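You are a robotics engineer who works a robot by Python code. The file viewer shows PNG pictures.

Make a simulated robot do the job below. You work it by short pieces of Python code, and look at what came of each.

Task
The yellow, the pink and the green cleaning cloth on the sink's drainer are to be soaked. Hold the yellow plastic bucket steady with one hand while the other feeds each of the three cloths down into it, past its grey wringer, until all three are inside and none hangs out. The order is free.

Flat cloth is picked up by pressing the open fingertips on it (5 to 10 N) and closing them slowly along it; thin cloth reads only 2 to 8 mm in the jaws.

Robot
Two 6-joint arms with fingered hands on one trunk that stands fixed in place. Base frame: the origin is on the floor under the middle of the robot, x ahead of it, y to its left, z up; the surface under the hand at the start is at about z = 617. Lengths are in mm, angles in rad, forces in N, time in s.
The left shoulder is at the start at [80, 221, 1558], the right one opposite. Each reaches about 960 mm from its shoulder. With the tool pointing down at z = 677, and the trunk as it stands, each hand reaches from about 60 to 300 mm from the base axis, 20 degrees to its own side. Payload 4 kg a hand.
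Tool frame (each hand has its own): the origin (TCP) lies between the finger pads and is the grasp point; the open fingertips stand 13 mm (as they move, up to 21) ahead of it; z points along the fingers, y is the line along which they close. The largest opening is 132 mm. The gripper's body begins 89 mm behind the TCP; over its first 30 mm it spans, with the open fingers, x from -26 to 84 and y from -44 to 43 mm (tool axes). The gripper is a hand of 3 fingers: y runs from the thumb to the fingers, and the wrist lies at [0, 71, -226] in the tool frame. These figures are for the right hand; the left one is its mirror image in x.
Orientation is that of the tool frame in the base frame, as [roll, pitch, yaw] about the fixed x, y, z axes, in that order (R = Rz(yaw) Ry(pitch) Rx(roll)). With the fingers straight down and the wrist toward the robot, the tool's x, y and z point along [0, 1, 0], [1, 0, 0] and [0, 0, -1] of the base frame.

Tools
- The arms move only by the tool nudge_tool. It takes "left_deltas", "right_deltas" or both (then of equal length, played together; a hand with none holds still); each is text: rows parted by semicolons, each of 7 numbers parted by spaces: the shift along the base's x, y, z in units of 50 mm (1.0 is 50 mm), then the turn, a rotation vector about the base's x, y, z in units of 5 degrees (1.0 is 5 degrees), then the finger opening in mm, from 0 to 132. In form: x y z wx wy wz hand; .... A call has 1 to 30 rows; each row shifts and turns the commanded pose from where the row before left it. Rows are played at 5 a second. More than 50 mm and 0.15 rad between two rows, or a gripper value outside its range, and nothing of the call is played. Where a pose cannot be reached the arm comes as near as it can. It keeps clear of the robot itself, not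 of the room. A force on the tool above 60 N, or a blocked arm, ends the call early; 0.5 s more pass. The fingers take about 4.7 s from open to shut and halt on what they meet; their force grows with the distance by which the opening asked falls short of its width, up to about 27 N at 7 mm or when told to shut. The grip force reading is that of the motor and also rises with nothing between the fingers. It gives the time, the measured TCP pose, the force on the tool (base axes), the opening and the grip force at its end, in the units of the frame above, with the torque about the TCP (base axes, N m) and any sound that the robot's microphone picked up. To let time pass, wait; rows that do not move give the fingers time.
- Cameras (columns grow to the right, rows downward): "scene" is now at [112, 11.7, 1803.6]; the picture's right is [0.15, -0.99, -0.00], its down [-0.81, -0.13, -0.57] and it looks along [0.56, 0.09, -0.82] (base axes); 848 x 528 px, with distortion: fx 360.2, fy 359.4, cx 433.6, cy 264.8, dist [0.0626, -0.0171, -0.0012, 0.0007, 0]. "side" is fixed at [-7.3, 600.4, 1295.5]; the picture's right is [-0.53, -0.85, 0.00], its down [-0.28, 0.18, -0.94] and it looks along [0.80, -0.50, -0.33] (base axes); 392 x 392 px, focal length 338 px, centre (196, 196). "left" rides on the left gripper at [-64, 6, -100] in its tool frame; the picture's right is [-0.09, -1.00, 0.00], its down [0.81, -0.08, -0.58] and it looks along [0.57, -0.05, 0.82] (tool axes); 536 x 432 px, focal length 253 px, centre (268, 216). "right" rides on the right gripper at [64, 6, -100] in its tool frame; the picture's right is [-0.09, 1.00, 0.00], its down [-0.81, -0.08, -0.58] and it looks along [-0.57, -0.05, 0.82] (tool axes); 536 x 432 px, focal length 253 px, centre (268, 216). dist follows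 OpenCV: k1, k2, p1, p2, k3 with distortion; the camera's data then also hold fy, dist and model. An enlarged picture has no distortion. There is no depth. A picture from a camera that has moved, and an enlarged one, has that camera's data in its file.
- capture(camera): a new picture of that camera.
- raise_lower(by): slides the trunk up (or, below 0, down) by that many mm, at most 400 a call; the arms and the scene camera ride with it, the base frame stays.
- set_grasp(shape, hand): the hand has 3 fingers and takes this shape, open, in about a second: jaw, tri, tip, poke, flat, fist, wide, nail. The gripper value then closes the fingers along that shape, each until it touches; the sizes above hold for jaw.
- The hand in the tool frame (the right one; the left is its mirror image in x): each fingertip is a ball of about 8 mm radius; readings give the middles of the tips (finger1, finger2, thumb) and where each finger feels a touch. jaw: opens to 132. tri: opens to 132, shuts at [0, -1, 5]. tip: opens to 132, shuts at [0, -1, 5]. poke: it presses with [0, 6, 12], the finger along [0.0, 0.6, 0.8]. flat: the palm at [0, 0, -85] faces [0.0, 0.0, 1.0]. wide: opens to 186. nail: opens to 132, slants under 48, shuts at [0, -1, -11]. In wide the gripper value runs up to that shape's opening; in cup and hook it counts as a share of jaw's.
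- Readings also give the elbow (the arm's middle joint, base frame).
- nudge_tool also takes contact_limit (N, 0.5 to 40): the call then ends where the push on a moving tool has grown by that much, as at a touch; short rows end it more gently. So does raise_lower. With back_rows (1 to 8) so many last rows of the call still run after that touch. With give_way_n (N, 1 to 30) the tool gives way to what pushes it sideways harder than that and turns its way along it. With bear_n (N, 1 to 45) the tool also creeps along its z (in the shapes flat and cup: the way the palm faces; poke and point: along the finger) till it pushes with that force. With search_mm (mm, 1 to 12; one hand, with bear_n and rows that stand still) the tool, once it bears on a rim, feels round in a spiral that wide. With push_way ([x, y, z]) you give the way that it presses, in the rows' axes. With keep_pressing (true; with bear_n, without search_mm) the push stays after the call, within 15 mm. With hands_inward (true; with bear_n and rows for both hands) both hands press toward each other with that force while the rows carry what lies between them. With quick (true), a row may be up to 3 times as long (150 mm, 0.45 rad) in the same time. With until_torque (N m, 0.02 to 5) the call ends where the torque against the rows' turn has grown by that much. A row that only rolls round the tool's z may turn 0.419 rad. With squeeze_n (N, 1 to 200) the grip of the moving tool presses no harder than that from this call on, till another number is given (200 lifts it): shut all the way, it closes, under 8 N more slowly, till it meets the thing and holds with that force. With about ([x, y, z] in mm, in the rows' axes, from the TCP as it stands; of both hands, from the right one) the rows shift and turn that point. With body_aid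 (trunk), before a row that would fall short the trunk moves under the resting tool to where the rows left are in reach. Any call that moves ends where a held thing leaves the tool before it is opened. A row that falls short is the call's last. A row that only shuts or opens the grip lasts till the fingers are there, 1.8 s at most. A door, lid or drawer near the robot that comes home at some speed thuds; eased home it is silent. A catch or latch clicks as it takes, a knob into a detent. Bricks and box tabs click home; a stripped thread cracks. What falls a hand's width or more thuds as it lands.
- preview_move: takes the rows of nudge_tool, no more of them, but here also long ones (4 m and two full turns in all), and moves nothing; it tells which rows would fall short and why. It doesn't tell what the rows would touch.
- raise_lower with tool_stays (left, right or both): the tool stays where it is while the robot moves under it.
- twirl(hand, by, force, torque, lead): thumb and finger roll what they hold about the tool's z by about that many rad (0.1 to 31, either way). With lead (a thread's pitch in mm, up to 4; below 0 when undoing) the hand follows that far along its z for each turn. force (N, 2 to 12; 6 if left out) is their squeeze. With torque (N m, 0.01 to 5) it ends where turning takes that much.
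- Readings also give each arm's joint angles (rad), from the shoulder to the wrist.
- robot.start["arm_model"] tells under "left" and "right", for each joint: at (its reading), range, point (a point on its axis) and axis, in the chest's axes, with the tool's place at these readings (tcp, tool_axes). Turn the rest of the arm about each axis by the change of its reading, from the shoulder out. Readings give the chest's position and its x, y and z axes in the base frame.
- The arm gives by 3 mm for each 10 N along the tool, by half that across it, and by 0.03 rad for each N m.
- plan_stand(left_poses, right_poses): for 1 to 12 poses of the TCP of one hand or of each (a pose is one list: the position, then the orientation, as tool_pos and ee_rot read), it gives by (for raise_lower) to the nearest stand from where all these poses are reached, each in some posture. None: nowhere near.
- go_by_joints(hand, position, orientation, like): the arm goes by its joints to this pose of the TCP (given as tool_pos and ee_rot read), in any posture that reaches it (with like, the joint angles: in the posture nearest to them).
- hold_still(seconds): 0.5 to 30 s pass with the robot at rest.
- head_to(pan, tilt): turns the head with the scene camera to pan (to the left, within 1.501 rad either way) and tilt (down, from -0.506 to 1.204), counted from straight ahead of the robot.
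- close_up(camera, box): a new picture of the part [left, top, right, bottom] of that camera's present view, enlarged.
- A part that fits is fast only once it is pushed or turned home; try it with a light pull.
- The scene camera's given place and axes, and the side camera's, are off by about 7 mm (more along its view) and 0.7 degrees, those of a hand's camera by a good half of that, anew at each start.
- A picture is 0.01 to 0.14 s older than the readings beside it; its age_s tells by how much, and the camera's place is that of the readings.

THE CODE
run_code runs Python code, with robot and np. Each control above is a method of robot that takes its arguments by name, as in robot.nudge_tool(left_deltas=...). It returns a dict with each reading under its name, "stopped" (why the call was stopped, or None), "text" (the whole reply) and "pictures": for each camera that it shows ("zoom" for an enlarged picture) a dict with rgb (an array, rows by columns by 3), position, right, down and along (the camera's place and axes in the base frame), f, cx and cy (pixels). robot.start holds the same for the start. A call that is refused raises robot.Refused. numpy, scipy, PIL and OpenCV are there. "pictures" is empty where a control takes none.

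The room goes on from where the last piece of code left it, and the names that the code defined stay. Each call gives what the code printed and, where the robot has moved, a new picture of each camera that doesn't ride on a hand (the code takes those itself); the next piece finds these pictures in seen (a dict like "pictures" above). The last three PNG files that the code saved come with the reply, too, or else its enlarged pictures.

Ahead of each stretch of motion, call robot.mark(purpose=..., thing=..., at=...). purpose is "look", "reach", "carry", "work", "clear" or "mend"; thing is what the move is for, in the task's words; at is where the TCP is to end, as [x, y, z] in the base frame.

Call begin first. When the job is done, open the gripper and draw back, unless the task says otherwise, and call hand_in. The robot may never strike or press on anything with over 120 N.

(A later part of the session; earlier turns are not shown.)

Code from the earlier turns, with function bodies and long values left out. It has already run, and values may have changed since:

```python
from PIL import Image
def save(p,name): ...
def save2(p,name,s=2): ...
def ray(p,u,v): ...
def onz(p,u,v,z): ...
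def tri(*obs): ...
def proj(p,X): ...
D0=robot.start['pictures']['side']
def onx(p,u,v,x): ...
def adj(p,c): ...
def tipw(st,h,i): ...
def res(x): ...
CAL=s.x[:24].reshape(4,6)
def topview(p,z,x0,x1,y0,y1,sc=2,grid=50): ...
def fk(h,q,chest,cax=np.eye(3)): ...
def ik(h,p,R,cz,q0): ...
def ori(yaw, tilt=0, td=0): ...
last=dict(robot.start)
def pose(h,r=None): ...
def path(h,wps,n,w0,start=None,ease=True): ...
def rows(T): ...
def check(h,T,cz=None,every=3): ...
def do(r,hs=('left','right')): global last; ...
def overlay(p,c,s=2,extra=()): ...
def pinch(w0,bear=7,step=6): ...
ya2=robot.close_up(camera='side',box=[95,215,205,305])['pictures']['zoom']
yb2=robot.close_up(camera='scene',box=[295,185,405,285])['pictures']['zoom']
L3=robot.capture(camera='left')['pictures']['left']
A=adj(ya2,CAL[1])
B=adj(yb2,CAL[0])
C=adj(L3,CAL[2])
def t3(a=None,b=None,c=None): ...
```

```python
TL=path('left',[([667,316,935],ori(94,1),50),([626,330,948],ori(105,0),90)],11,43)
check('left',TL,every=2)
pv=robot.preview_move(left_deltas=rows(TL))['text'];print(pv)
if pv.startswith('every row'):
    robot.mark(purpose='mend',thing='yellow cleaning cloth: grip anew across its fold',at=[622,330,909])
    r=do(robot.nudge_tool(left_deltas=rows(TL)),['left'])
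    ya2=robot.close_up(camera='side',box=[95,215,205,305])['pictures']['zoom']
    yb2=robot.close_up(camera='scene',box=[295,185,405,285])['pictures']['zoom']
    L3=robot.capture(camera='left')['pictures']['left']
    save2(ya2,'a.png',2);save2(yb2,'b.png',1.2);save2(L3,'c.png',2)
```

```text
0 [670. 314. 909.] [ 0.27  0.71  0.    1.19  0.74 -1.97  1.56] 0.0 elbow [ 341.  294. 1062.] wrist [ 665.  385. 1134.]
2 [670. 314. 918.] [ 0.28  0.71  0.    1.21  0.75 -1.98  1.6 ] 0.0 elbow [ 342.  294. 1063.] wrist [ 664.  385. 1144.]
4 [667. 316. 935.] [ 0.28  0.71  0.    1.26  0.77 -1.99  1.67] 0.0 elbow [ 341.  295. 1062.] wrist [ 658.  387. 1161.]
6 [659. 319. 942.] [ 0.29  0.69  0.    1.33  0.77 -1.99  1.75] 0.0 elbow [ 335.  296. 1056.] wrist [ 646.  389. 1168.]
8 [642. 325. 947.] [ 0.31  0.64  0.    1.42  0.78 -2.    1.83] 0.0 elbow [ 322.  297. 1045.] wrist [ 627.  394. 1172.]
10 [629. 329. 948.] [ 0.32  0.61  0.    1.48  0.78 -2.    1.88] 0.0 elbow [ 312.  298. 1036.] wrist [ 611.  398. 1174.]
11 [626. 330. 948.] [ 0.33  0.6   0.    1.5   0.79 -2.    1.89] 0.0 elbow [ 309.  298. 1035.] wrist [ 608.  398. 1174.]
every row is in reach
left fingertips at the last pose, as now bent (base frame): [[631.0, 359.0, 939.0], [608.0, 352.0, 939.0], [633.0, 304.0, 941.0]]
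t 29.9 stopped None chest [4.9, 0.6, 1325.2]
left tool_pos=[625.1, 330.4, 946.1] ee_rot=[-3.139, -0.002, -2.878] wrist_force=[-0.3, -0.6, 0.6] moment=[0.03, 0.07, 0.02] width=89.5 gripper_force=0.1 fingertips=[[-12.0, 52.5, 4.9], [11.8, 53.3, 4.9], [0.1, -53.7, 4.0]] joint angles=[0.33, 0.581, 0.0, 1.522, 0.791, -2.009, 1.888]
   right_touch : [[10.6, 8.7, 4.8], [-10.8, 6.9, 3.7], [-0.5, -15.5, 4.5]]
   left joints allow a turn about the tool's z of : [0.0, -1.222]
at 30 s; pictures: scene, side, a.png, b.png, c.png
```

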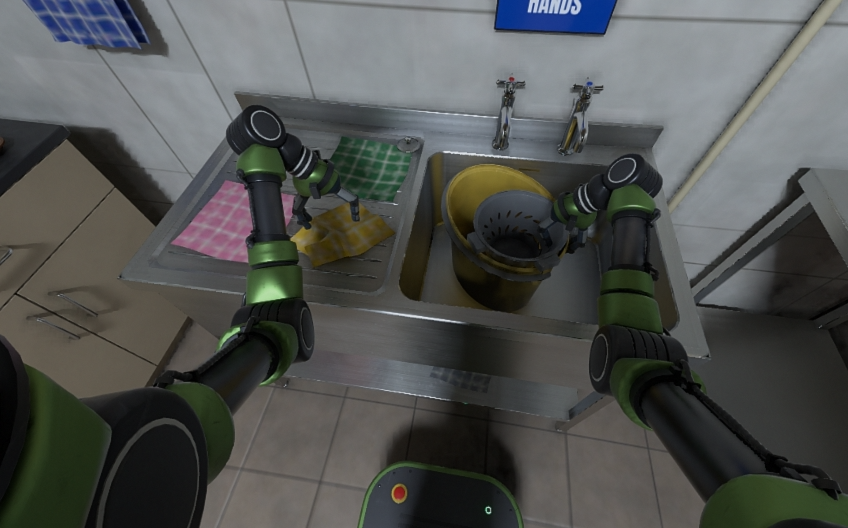

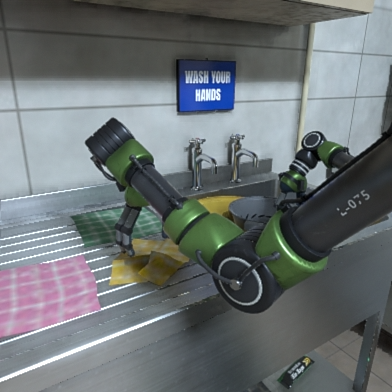

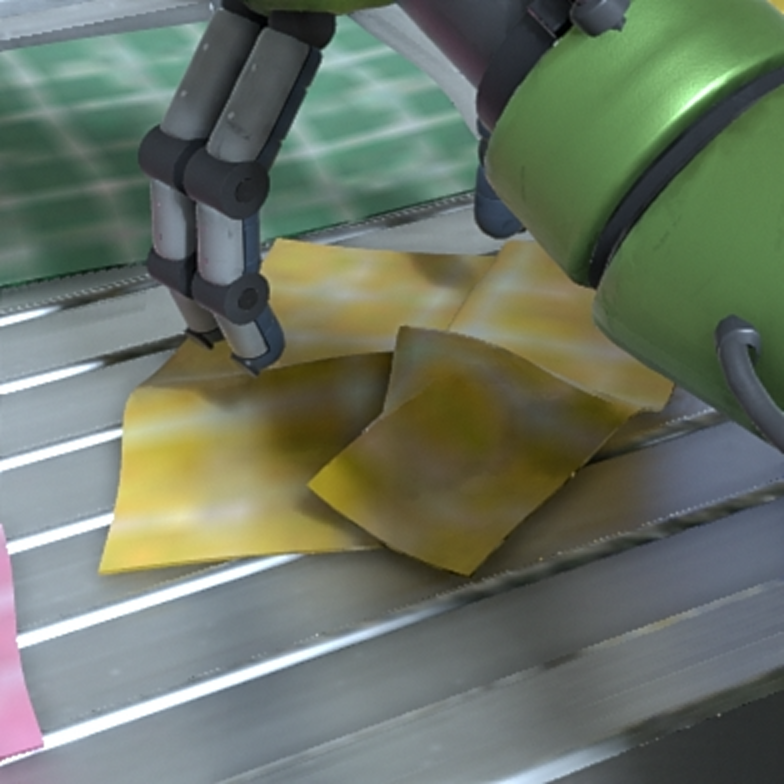

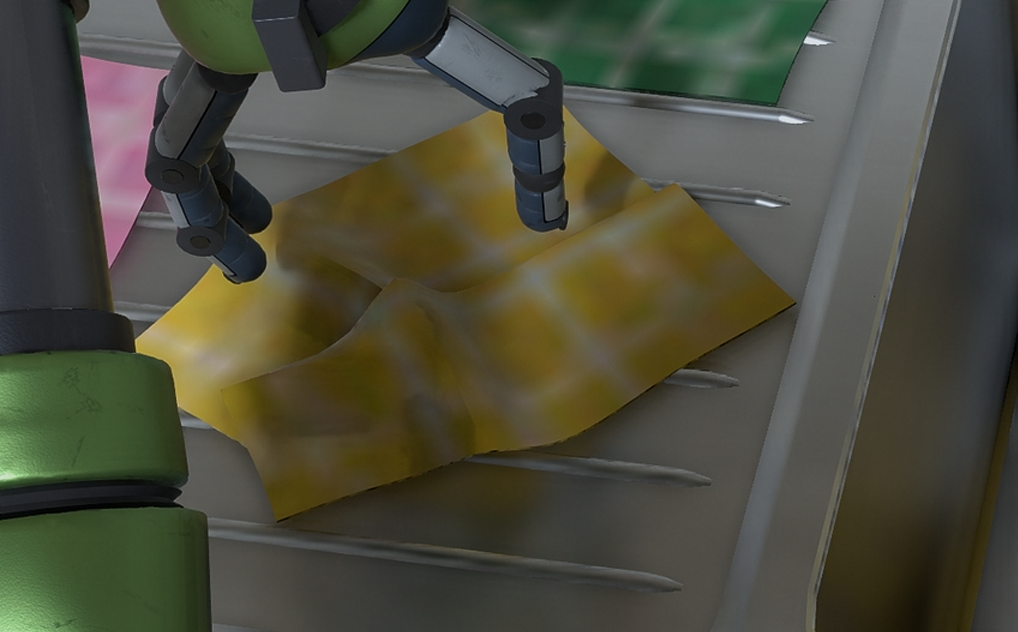

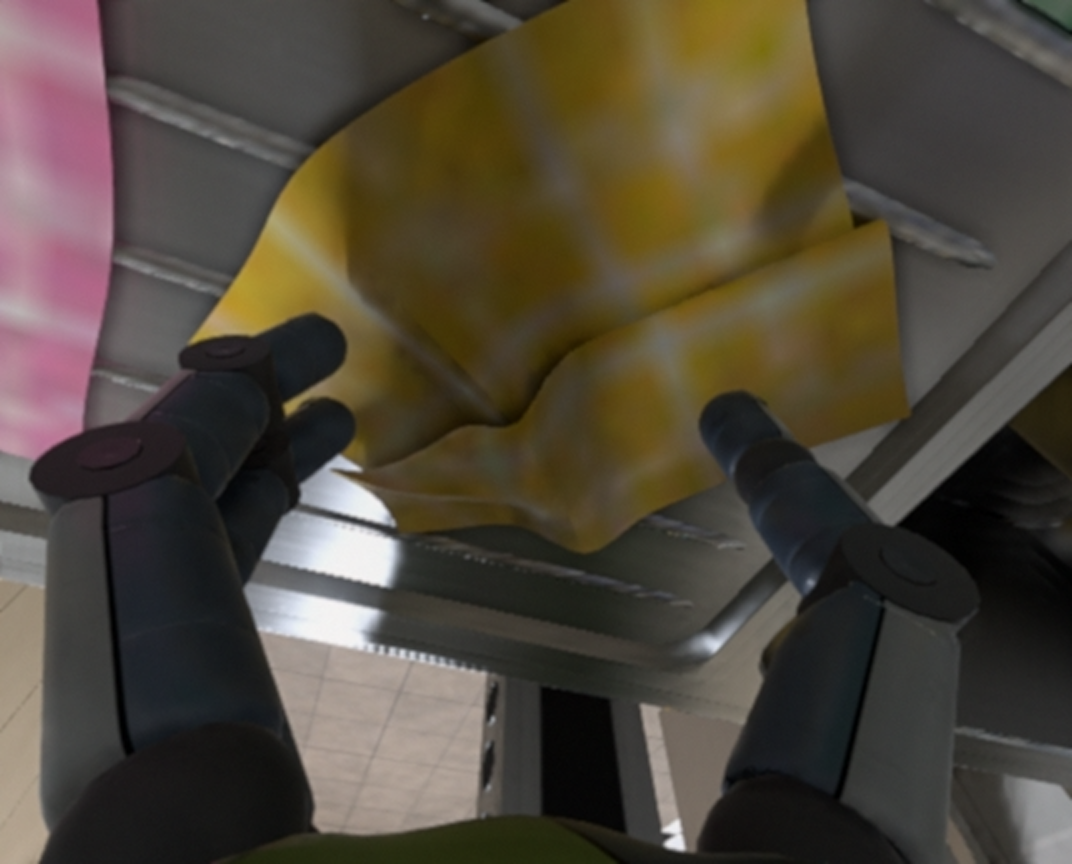

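```python
ya2=robot.close_up(camera='side',box=[95,215,205,305])['pictures']['zoom']
yb2=robot.close_up(camera='scene',box=[295,185,405,285])['pictures']['zoom']
L3=robot.capture(camera='left')['pictures']['left']
A=adj(ya2,CAL[1]);B=adj(yb2,CAL[0]);C=adj(L3,CAL[2])
save2(ya2,'a.png',2.5);save2(yb2,'b.png',1.5);save2(L3,'c.png',2)
```

```text
at 30 s; pictures: a.png, b.png, c.png
```

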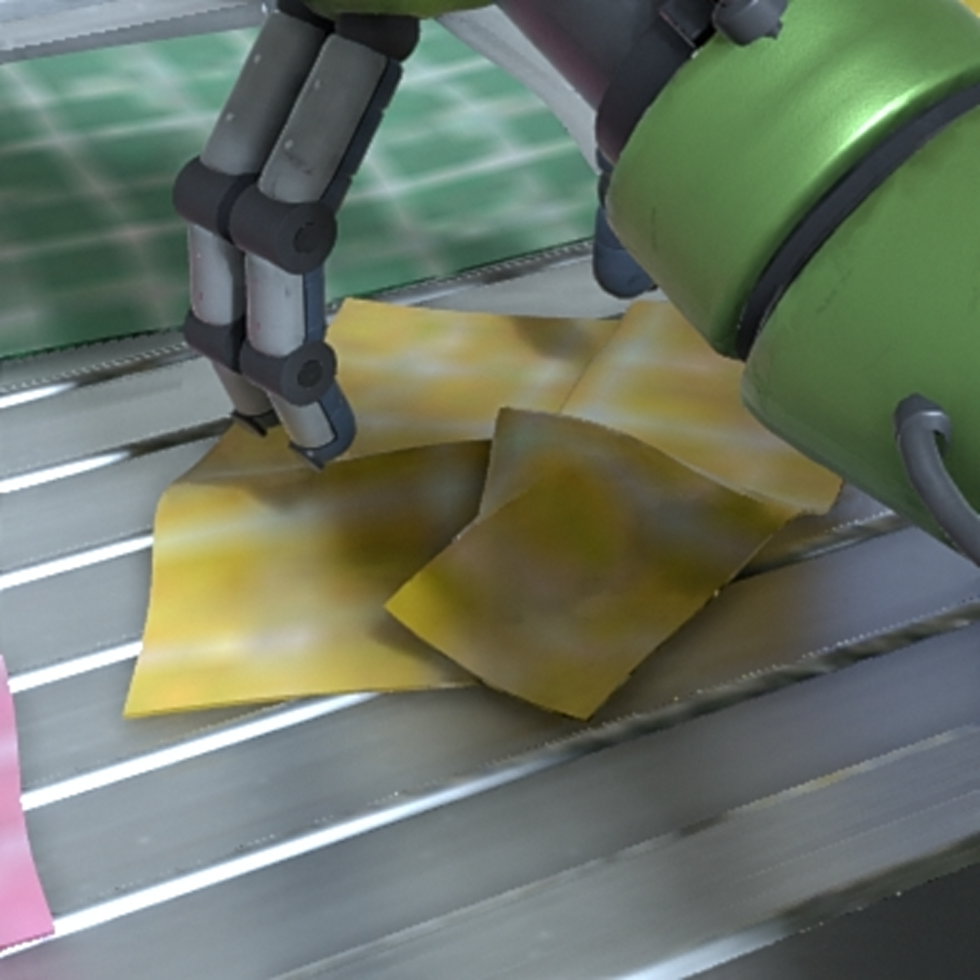

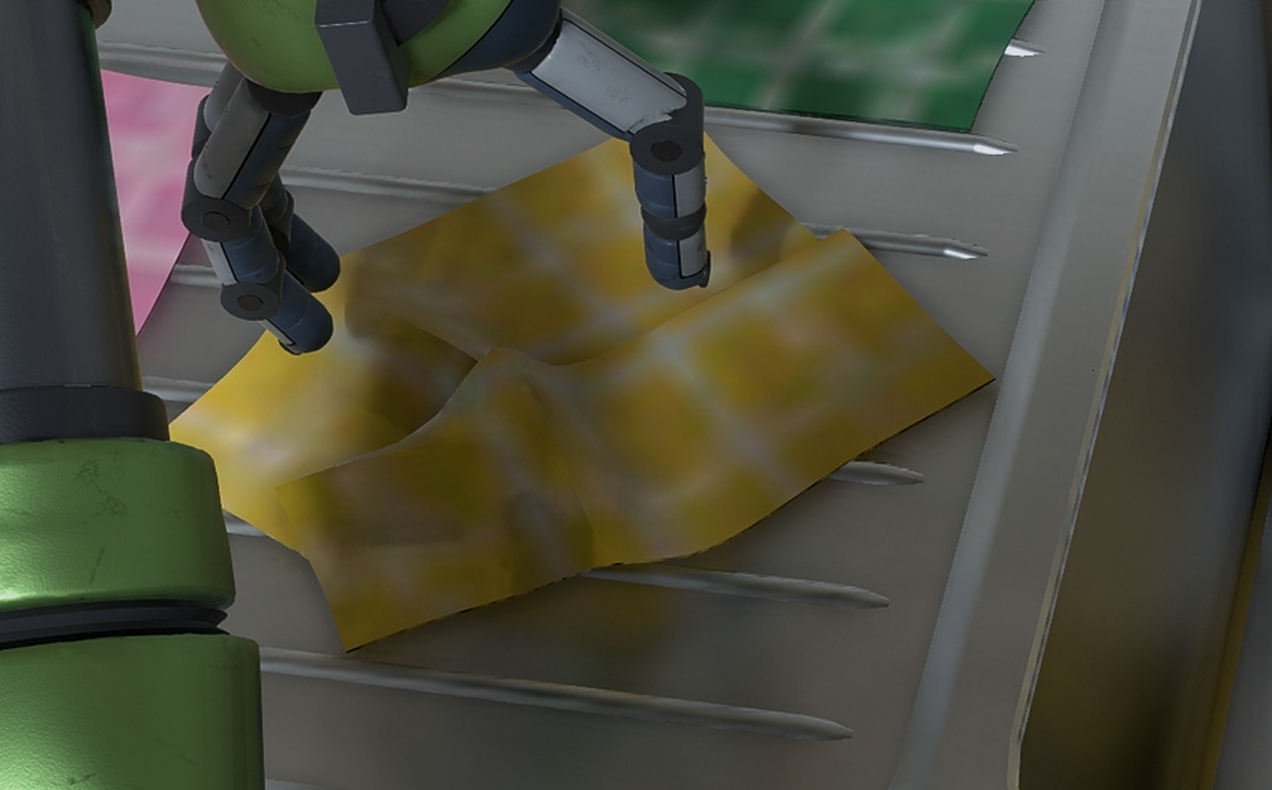

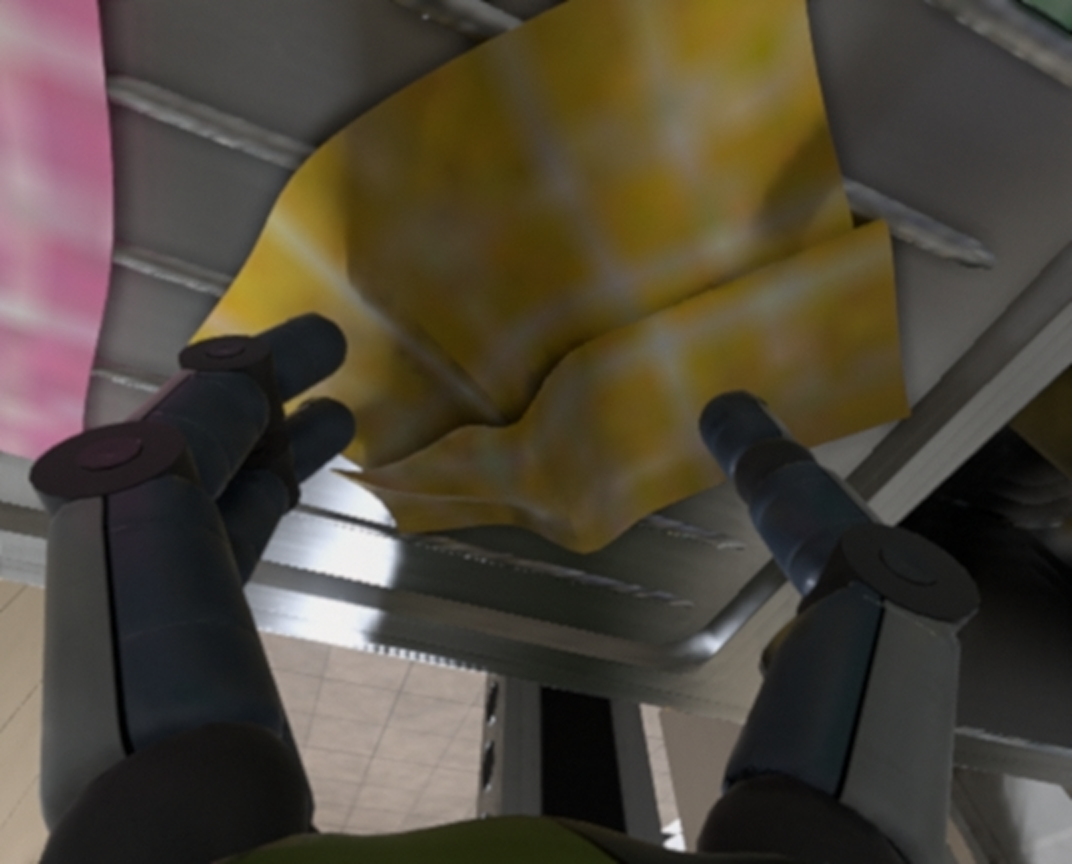

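```python
pk=t3((501,407),(497,348),(468,426));print('peak',pk)
print('fold near end',t3((386,605),(277,487),(333,470)),'corner',t3((587,720),(347,652),(400,532)))
print('left crease',t3((162,492),None,(285,190)))
def down_to(x,y,R,w,w0,n=7,z1=921,via=()):
    T=path('left',list(via)+[([x,y,z1],R,w)],n,w0,ease=False)
    for z in np.arange(z1-3,899,-3): T.append((np.array([x,y,z],float),R,w))
    return T
Rg=ori(132,0.7,132)
TL=down_to(602,331,Rg,76,90,n=9,via=[([606,331,938],ori(128,0.6,132),78)])
check('left',TL,every=3)
pv=robot.preview_move(left_deltas=rows(TL))['text'];print(pv)
if pv.startswith('every row') and np.hypot(pk[0][0]-603,pk[0][1]-335)<10:
    robot.mark(purpose='mend',thing='yellow cleaning cloth: grip anew across its fold',at=[602,331,909])
    r=do(robot.nudge_tool(left_deltas=rows(TL),contact_limit=4),['left'])
    ya2=robot.close_up(camera='side',box=[95,215,205,305])['pictures']['zoom']
    yb2=robot.close_up(camera='scene',box=[285,185,395,285])['pictures']['zoom']
    L3=robot.capture(camera='left')['pictures']['left']
    save2(ya2,'a.png',2);save2(yb2,'b.png',1.2);save2(L3,'c.png',2)
```

```text
peak (array([605.8, 334.4, 929.5]), [3.4, 6.2, 9.0])
fold near end (array([559.5, 381.4, 914.7]), [0.4, 0.9, 1.2]) corner (array([518.2, 352. , 897.2]), [0.4, 0.3, 0.4])
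left crease (array([643.8, 405.2, 909.4]), [0.6, 0.6])
0 [625. 330. 946.] [ 0.33  0.6   0.    1.5   0.79 -2.    1.88] 0.0 elbow [ 308.  298. 1034.] wrist [ 607.  399. 1172.]
3 [618. 331. 945.] [ 0.33  0.55  0.    1.57  0.75 -1.94  2.01] 0.0 elbow [ 296.  294. 1023.] wrist [ 590.  395. 1171.]
6 [611. 331. 941.] [ 0.33  0.51  0.    1.64  0.7  -1.87  2.13] 0.0 elbow [ 283.  289. 1013.] wrist [ 573.  389. 1168.]
9 [602. 331. 921.] [ 0.33  0.44  0.    1.69  0.64 -1.77  2.22] 0.0 elbow [262. 282. 999.] wrist [ 557.  382. 1148.]
12 [602. 331. 912.] [ 0.33  0.43  0.    1.68  0.63 -1.75  2.21] 0.0 elbow [259. 281. 997.] wrist [ 557.  382. 1139.]
15 [602. 331. 903.] [ 0.33  0.42  0.    1.66  0.63 -1.73  2.19] 0.0 elbow [256. 280. 995.] wrist [ 557.  382. 1130.]
16 [602. 331. 900.] [ 0.33  0.42  0.    1.66  0.63 -1.73  2.19] 0.0 elbow [255. 280. 995.] wrist [ 557.  382. 1127.]
every row is in reach
left fingertips at the last pose, as now bent (base frame): [[576.0, 379.0, 894.0], [558.0, 363.0, 894.0], [639.0, 291.0, 894.0]]
t 33.8 stopped stopped in row 15 (left hand): the force on the tool changed by as much as was asked; the commanded pose now lies on the row's line, as far along as the tool got chest [4.4, 0.4, 1325.2]
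left tool_pos=[602.1, 332.0, 911.5] ee_rot=[3.126, -0.001, -2.413] wrist_force=[-0.3, 0.7, 2.9] moment=[0.08, 0.06, 0.0] width=76.3 gripper_force=0.1 fingertips=[[-11.1, 45.7, 5.3], [12.4, 45.7, 5.3], [0.2, -46.7, 4.1]] joint angles=[0.326, 0.419, 0.0, 1.691, 0.634, -1.758, 2.208]
   right_touch : [[9.6, 9.0, 4.5], [-11.0, 7.3, 4.0], [0.8, -15.9, 5.2]]
   left joints allow a turn about the tool's z of : [0.524, -0.873]
   stopped in row 15 (left hand) : the force on the tool changed by as much as was asked; the commanded pose now lies on the row's line, as far along as the tool got
at 34 s; pictures: scene, side, a.png, b.png, c.png
```

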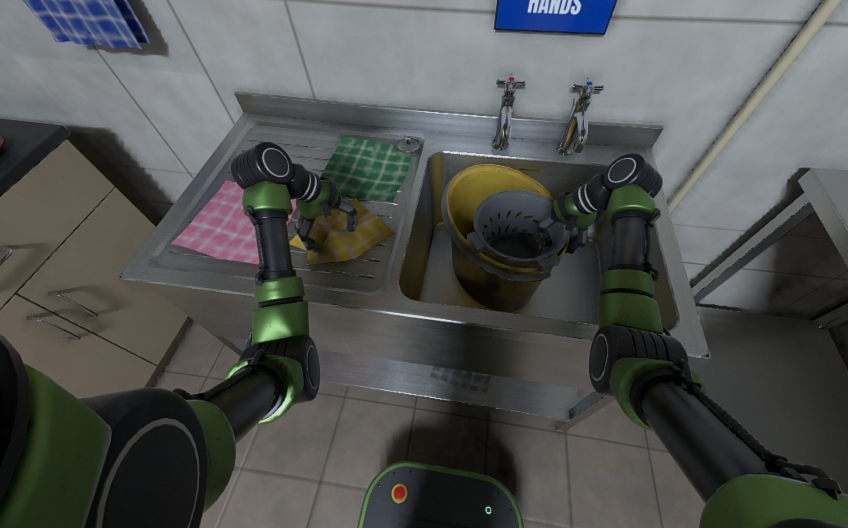

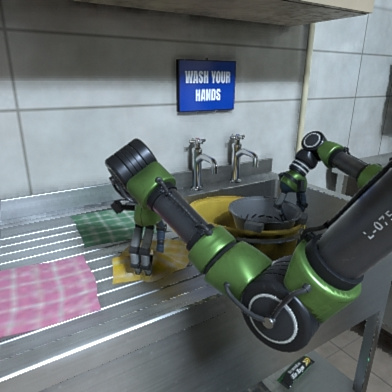

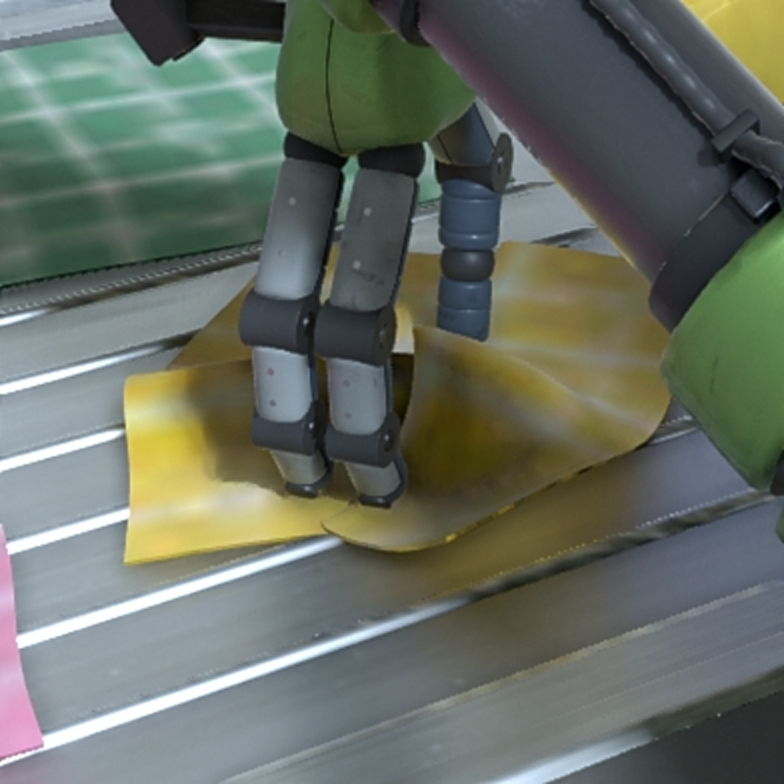

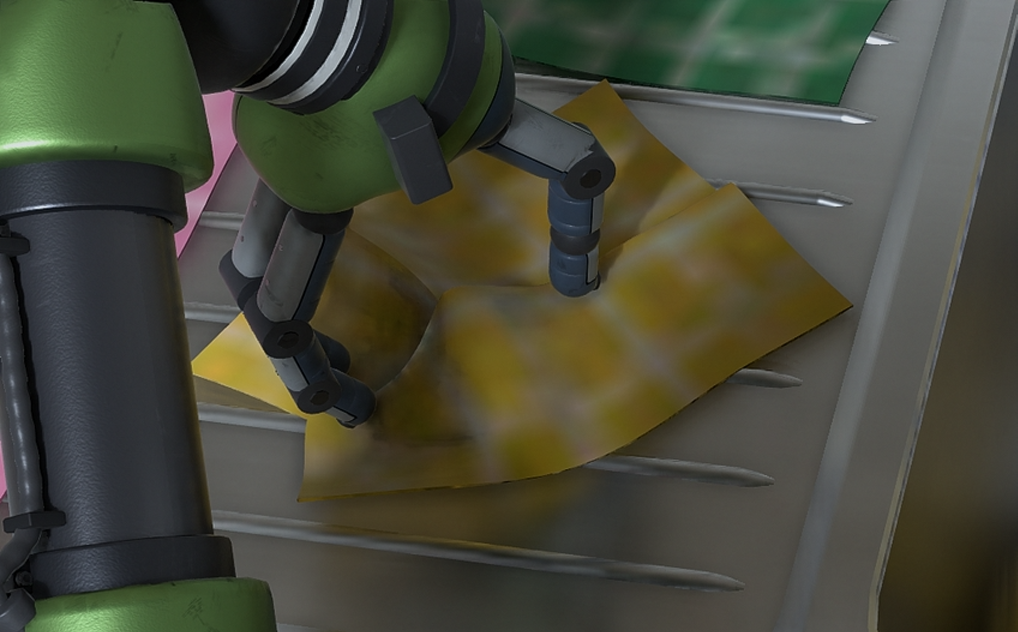

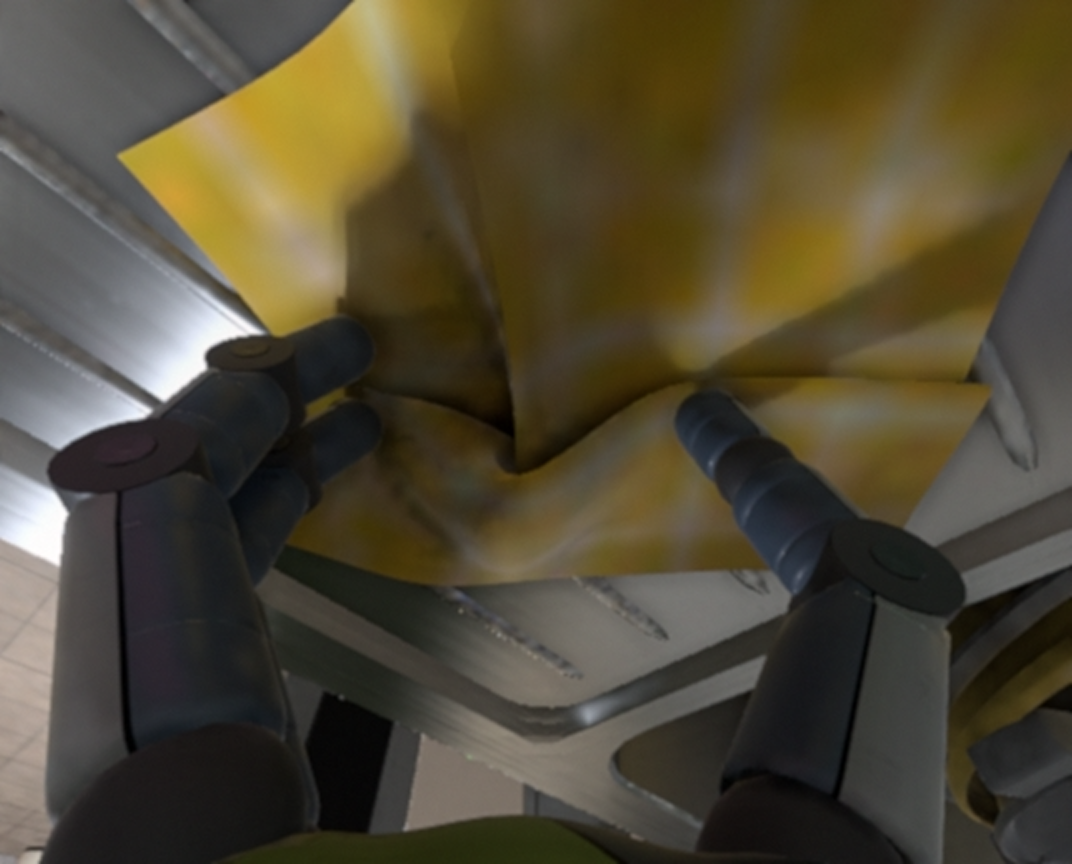

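```python
robot.mark(purpose='reach',thing='yellow cleaning cloth: pinch it up',at=[602,332,910])
r=do(robot.nudge_tool(left_deltas='0 0 0 0 0 0 76; 0 0 0 0 0 0 76; 0 0 0 0 0 0 0; 0 0 0 0 0 0 0; 0 0 0 0 0 0 0; 0 0 0 0 0 0 0',bear_n=6),['left'])
ya2=robot.close_up(camera='side',box=[95,215,205,305])['pictures']['zoom']
yb2=robot.close_up(camera='scene',box=[285,185,395,285])['pictures']['zoom']
L3=robot.capture(camera='left')['pictures']['left']
save2(ya2,'a.png',2);save2(yb2,'b.png',1.2);save2(L3,'c.png',2)
```

```text
t 38.6 stopped None chest [4.0, 0.2, 1325.2]
left tool_pos=[602.3, 331.9, 911.3] ee_rot=[3.13, 0.003, -2.414] wrist_force=[0.7, 0.9, 5.5] moment=[0.02, -0.05, 0.0] width=4.5 gripper_force=26.9 fingertips=[[-12.1, 6.9, 6.5], [11.8, 15.5, 3.4], [-0.2, -8.7, 3.1]] joint angles=[0.328, 0.415, 0.0, 1.693, 0.637, -1.752, 2.204]
   left_mean force : [-0.27, 0.29, 5.64]
   right_mean force : [-0.04, -0.49, -0.09]
   right_touch : [[9.6, 8.0, 4.6], [-11.1, 6.6, 4.1], [0.1, -15.0, 7.0]]
   left joints allow a turn about the tool's z of : [0.524, -0.873]
at 39 s; pictures: scene, side, a.png, b.png, c.png
```

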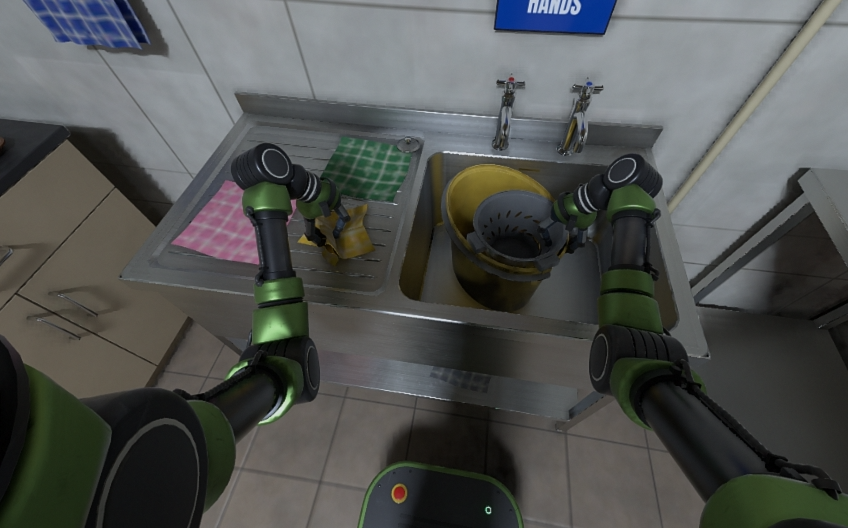

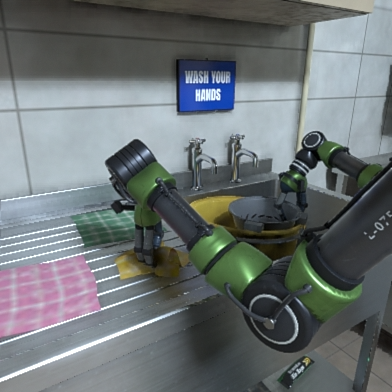

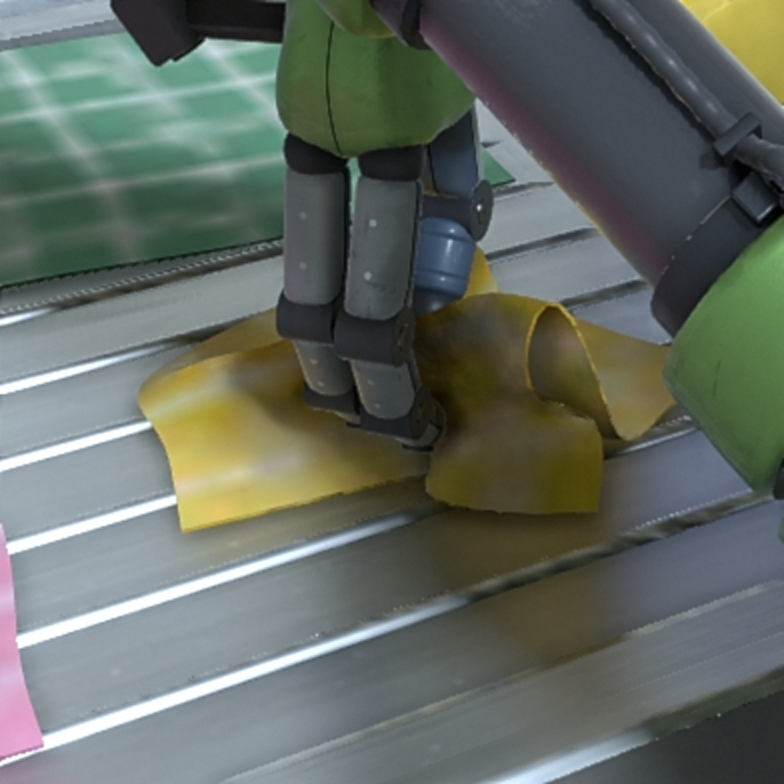

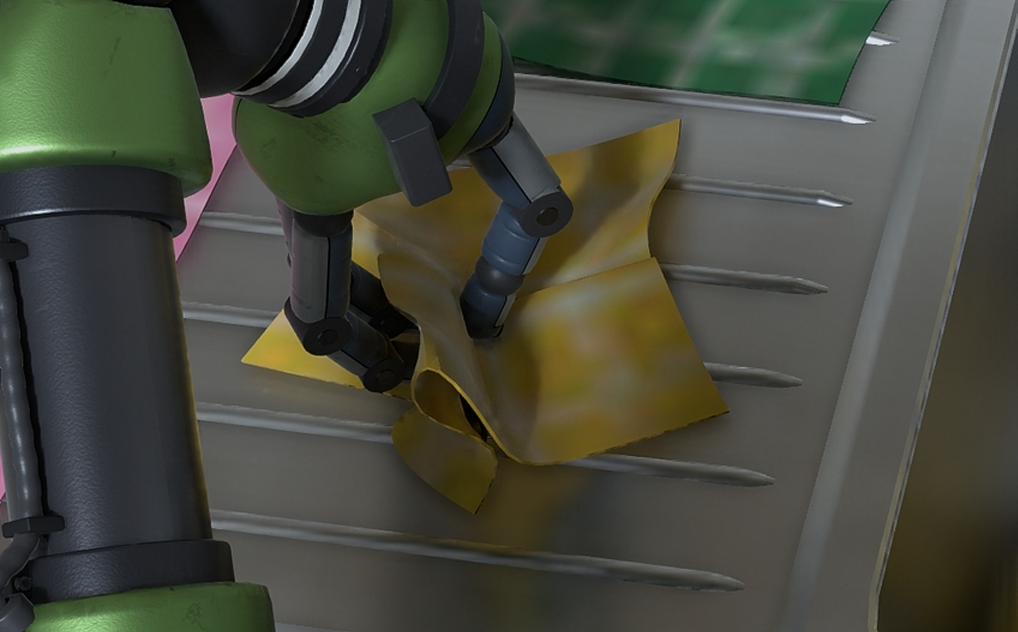

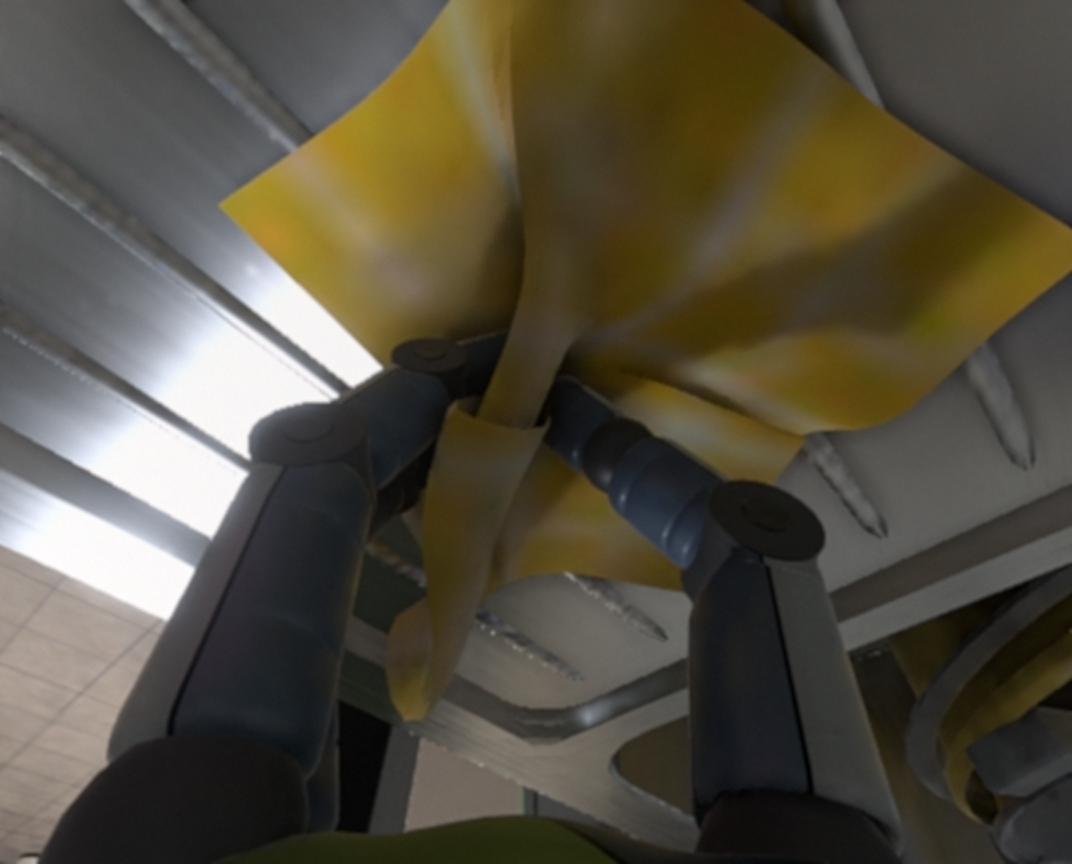

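```python
TL=path('left',[([612,326,975],ori(131,3),0),([670,275,1050],ori(127,12),0),([750,180,1075],ori(122,20,-5),0)],15,0)
check('left',TL,every=3)
pv=robot.preview_move(left_deltas=rows(TL))['text'];print(pv)
def look(sb=None,db=None,ov=True):
    global ya2,yb2,L3,A,B,C
    p=pose('left')[0]+[0,0,-45]
    s=robot.capture(camera='scene')['pictures']['scene']
    u=proj(s,p);d=proj(D0,p)
    sb=sb or [int(u[0]-100),int(u[1]-65),int(u[0]+100),int(u[1]+75)]
    db=db or [max(0,int(d[0]-60)),int(d[1]-60),max(0,int(d[0]-60))+120,int(d[1]+60)]
    ya2=robot.close_up(camera='side',box=db)['pictures']['zoom']
    yb2=robot.close_up(camera='scene',box=sb)['pictures']['zoom']
    L3=robot.capture(camera='left')['pictures']['left']
    A=adj(ya2,CAL[1]);B=adj(yb2,CAL[0]);C=adj(L3,CAL[2])
    save2(ya2,'a.png',2.5);save2(yb2,'b.png',1.5);save2(L3,'c.png',2)
if pv.startswith('every row'):
    robot.mark(purpose='carry',thing='yellow cleaning cloth',at=[835,15,860])
    r=do(robot.nudge_tool(left_deltas=rows(TL)),['left'])
    look()
```

```text
0 [602. 332. 911.] [ 0.33  0.43  0.    1.67  0.63 -1.75  2.2 ] 0.0 elbow [259. 281. 997.] wrist [ 557.  382. 1138.]
3 [606. 330. 950.] [ 0.33  0.47  0.    1.73  0.66 -1.8   2.25] 0.0 elbow [ 271.  285. 1005.] wrist [ 554.  382. 1175.]
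6 [ 632.  310. 1014.] [ 0.29  0.56  0.    1.78  0.69 -1.83  2.3 ] 0.0 elbow [ 299.  286. 1024.] wrist [ 561.  364. 1233.]
9 [ 679.  266. 1054.] [ 0.2   0.64  0.    1.74  0.68 -1.75  2.28] 0.0 elbow [ 328.  271. 1044.] wrist [ 587.  324. 1265.]
12 [ 725.  212. 1072.] [ 0.1   0.71  0.    1.64  0.65 -1.63  2.25] 0.0 elbow [ 350.  247. 1061.] wrist [ 619.  275. 1274.]
15 [ 750.  180. 1075.] [ 0.05  0.74  0.    1.57  0.63 -1.56  2.22] 0.0 elbow [ 360.  233. 1071.] wrist [ 638.  246. 1273.]
every row is in reach
left fingertips at the last pose, as now bent (base frame): [[758.0, 191.0, 1068.0], [733.0, 187.0, 1061.0], [755.0, 172.0, 1071.0]]
t 42.8 stopped None chest [4.9, 1.2, 1324.6]
left tool_pos=[747.8, 180.2, 1071.8] ee_rot=[-2.925, 0.274, -2.549] wrist_force=[-0.1, 0.7, -0.1] moment=[-0.01, 0.01, 0.0] width=4.6 gripper_force=26.8 fingertips=[[-12.1, 6.9, 6.5], [12.4, 15.6, 3.1], [0.7, -8.9, 4.2]] joint angles=[0.047, 0.721, 0.0, 1.597, 0.634, -1.56, 2.231]
   right_touch : [[10.1, 8.0, 5.3], [-10.6, 7.5, 3.8], [-0.5, -15.8, 5.8]]
   left joints allow a turn about the tool's z of : [0.873, -0.698]
at 43 s; pictures: scene, side, a.png, b.png, c.png
```

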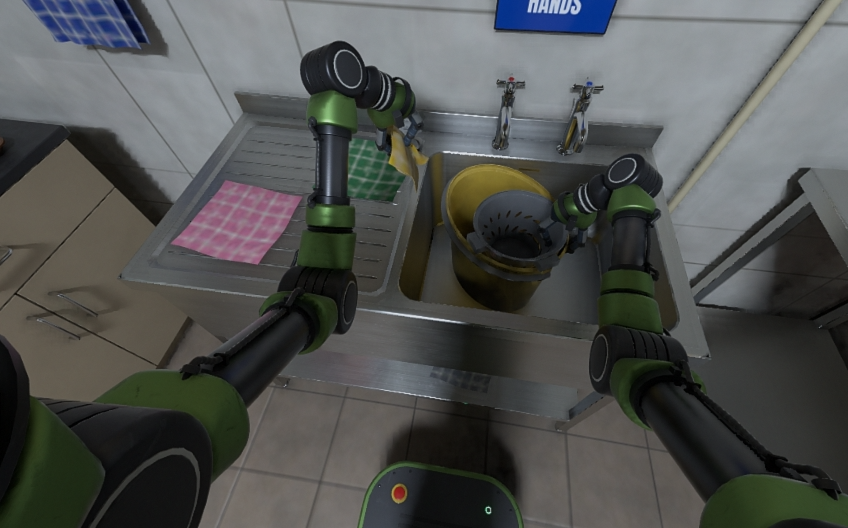

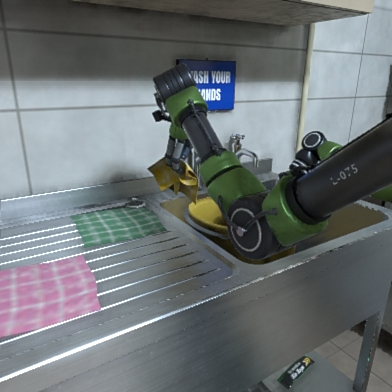

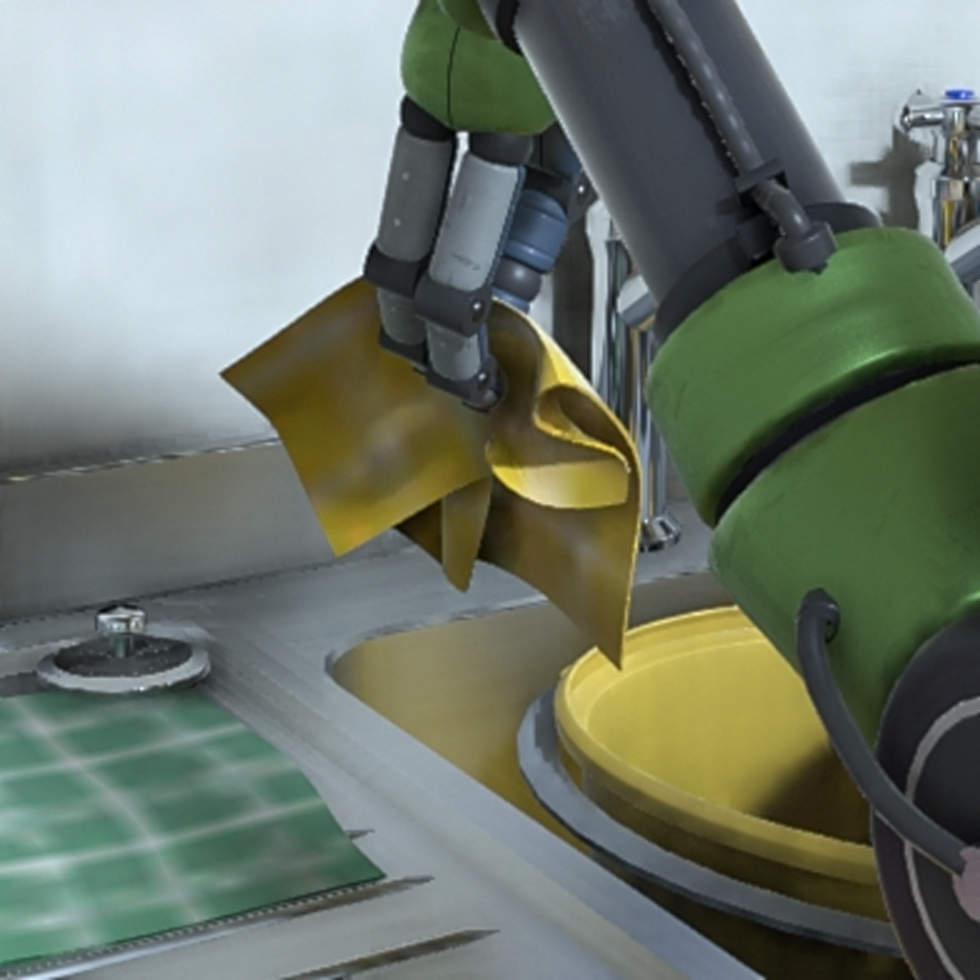

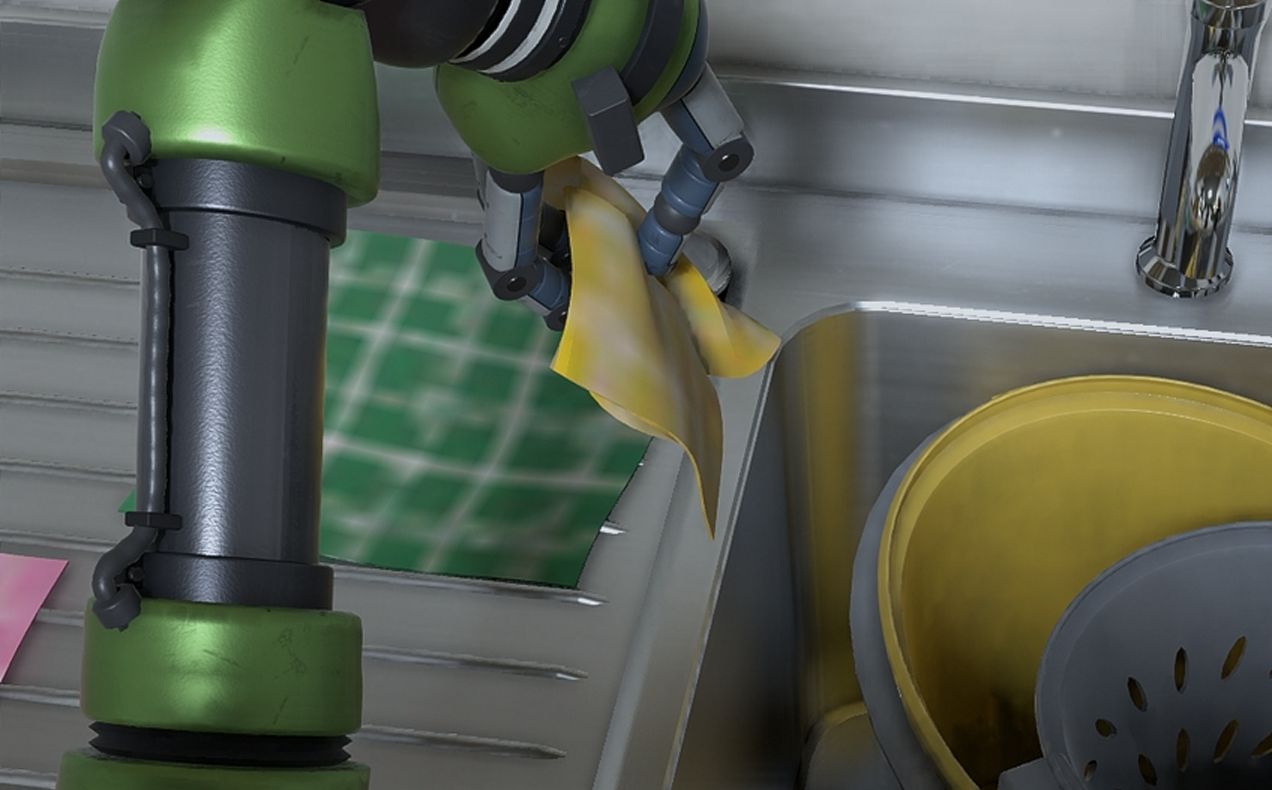

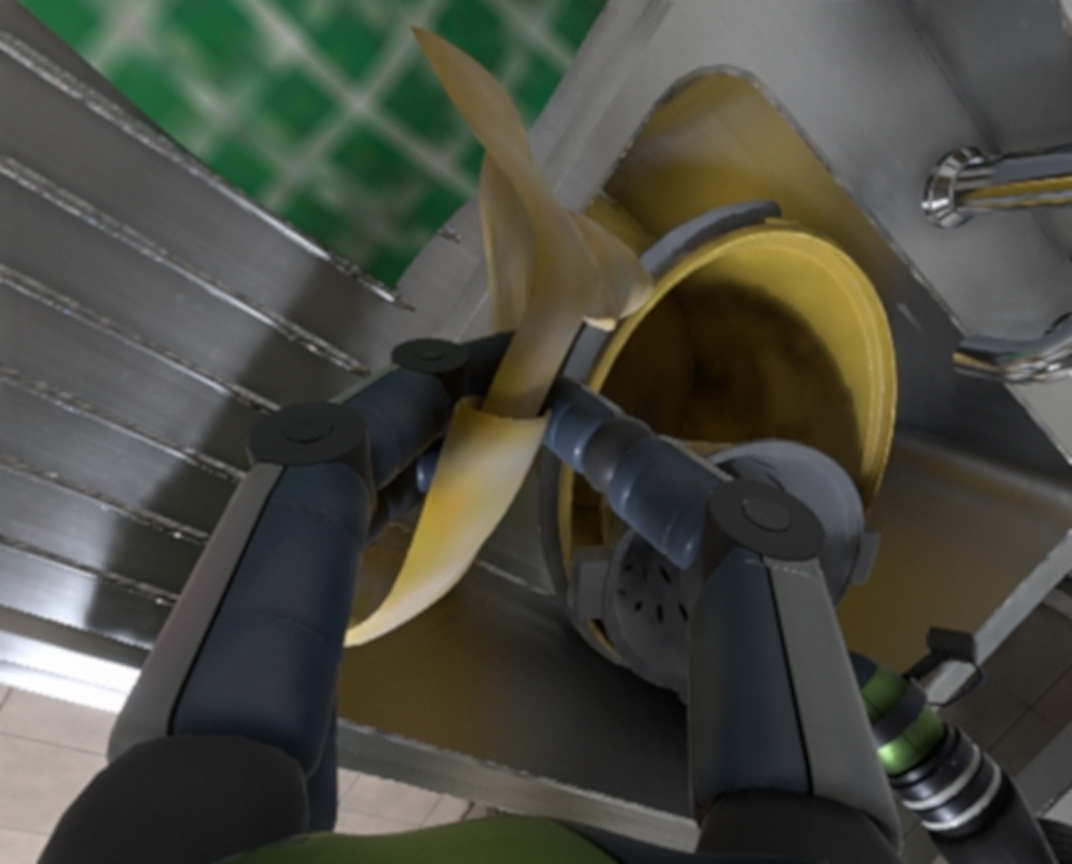

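```python
p,R=pose('left')
F={'far ridge':t3((220,374),None,(412,27)),'low':t3((621,668),(712,540)),'c3':t3((466,592),(781,342)),'c3b':t3((466,592),None,(612,330)),'c4':t3((338,557),None,(492,335)),'c5':t3((627,503),(591,393)),'near ridge':t3((560,388),(552,368),(347,643)),'edge':t3((640,480),(680,445))}
for k,v in F.items(): print(k,v,(R.T@(v[0]-p)).round())
print('tap L spout',t3(None,(1203,262),(958,358)),'base',t3((657,533),(1185,272),(945,187)))
overlay(L3,CAL[2]).save('a.png')
z=robot.close_up(camera='left',box=[260,90,460,290])['pictures']['zoom'];save2(z,'b.png',2)
```

```text
far ridge (array([ 802.7,  246.2, 1059.1]), [0.2, 0.2]) [-76.  31.  29.]
low (array([711. , 149. , 967.3]), [0.3, 0.3]) [74. 14. 87.]
c3 (array([840.3, 139.7, 957.2]), [5.6, 5.6]) [-21. -56. 140.]
c3b (array([791.6, 148.6, 974.1]), [12.8, 12.8]) [  8. -28. 108.]
c4 (array([ 764.5,  203.9, 1004.8]), [19.0, 19.0]) [-8. 26. 68.]
c5 (array([ 677.5,  179.1, 1050.3]), [14.8, 14.8]) [63. 38. -4.]
near ridge (array([ 677. ,  192.5, 1077.9]), [1.4, 3.4, 3.4]) [ 48.  44. -30.]
edge (array([ 690. ,  154.7, 1037.5]), [0.9, 0.9]) [69. 14. 13.]
tap L spout (array([887.8, -36.8, 983.6]), [5.6, 5.6]) base (array([993.7, -38.1, 899.7]), [8.3, 3.5, 8.6])
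at 43 s; pictures: a.png, b.png
```

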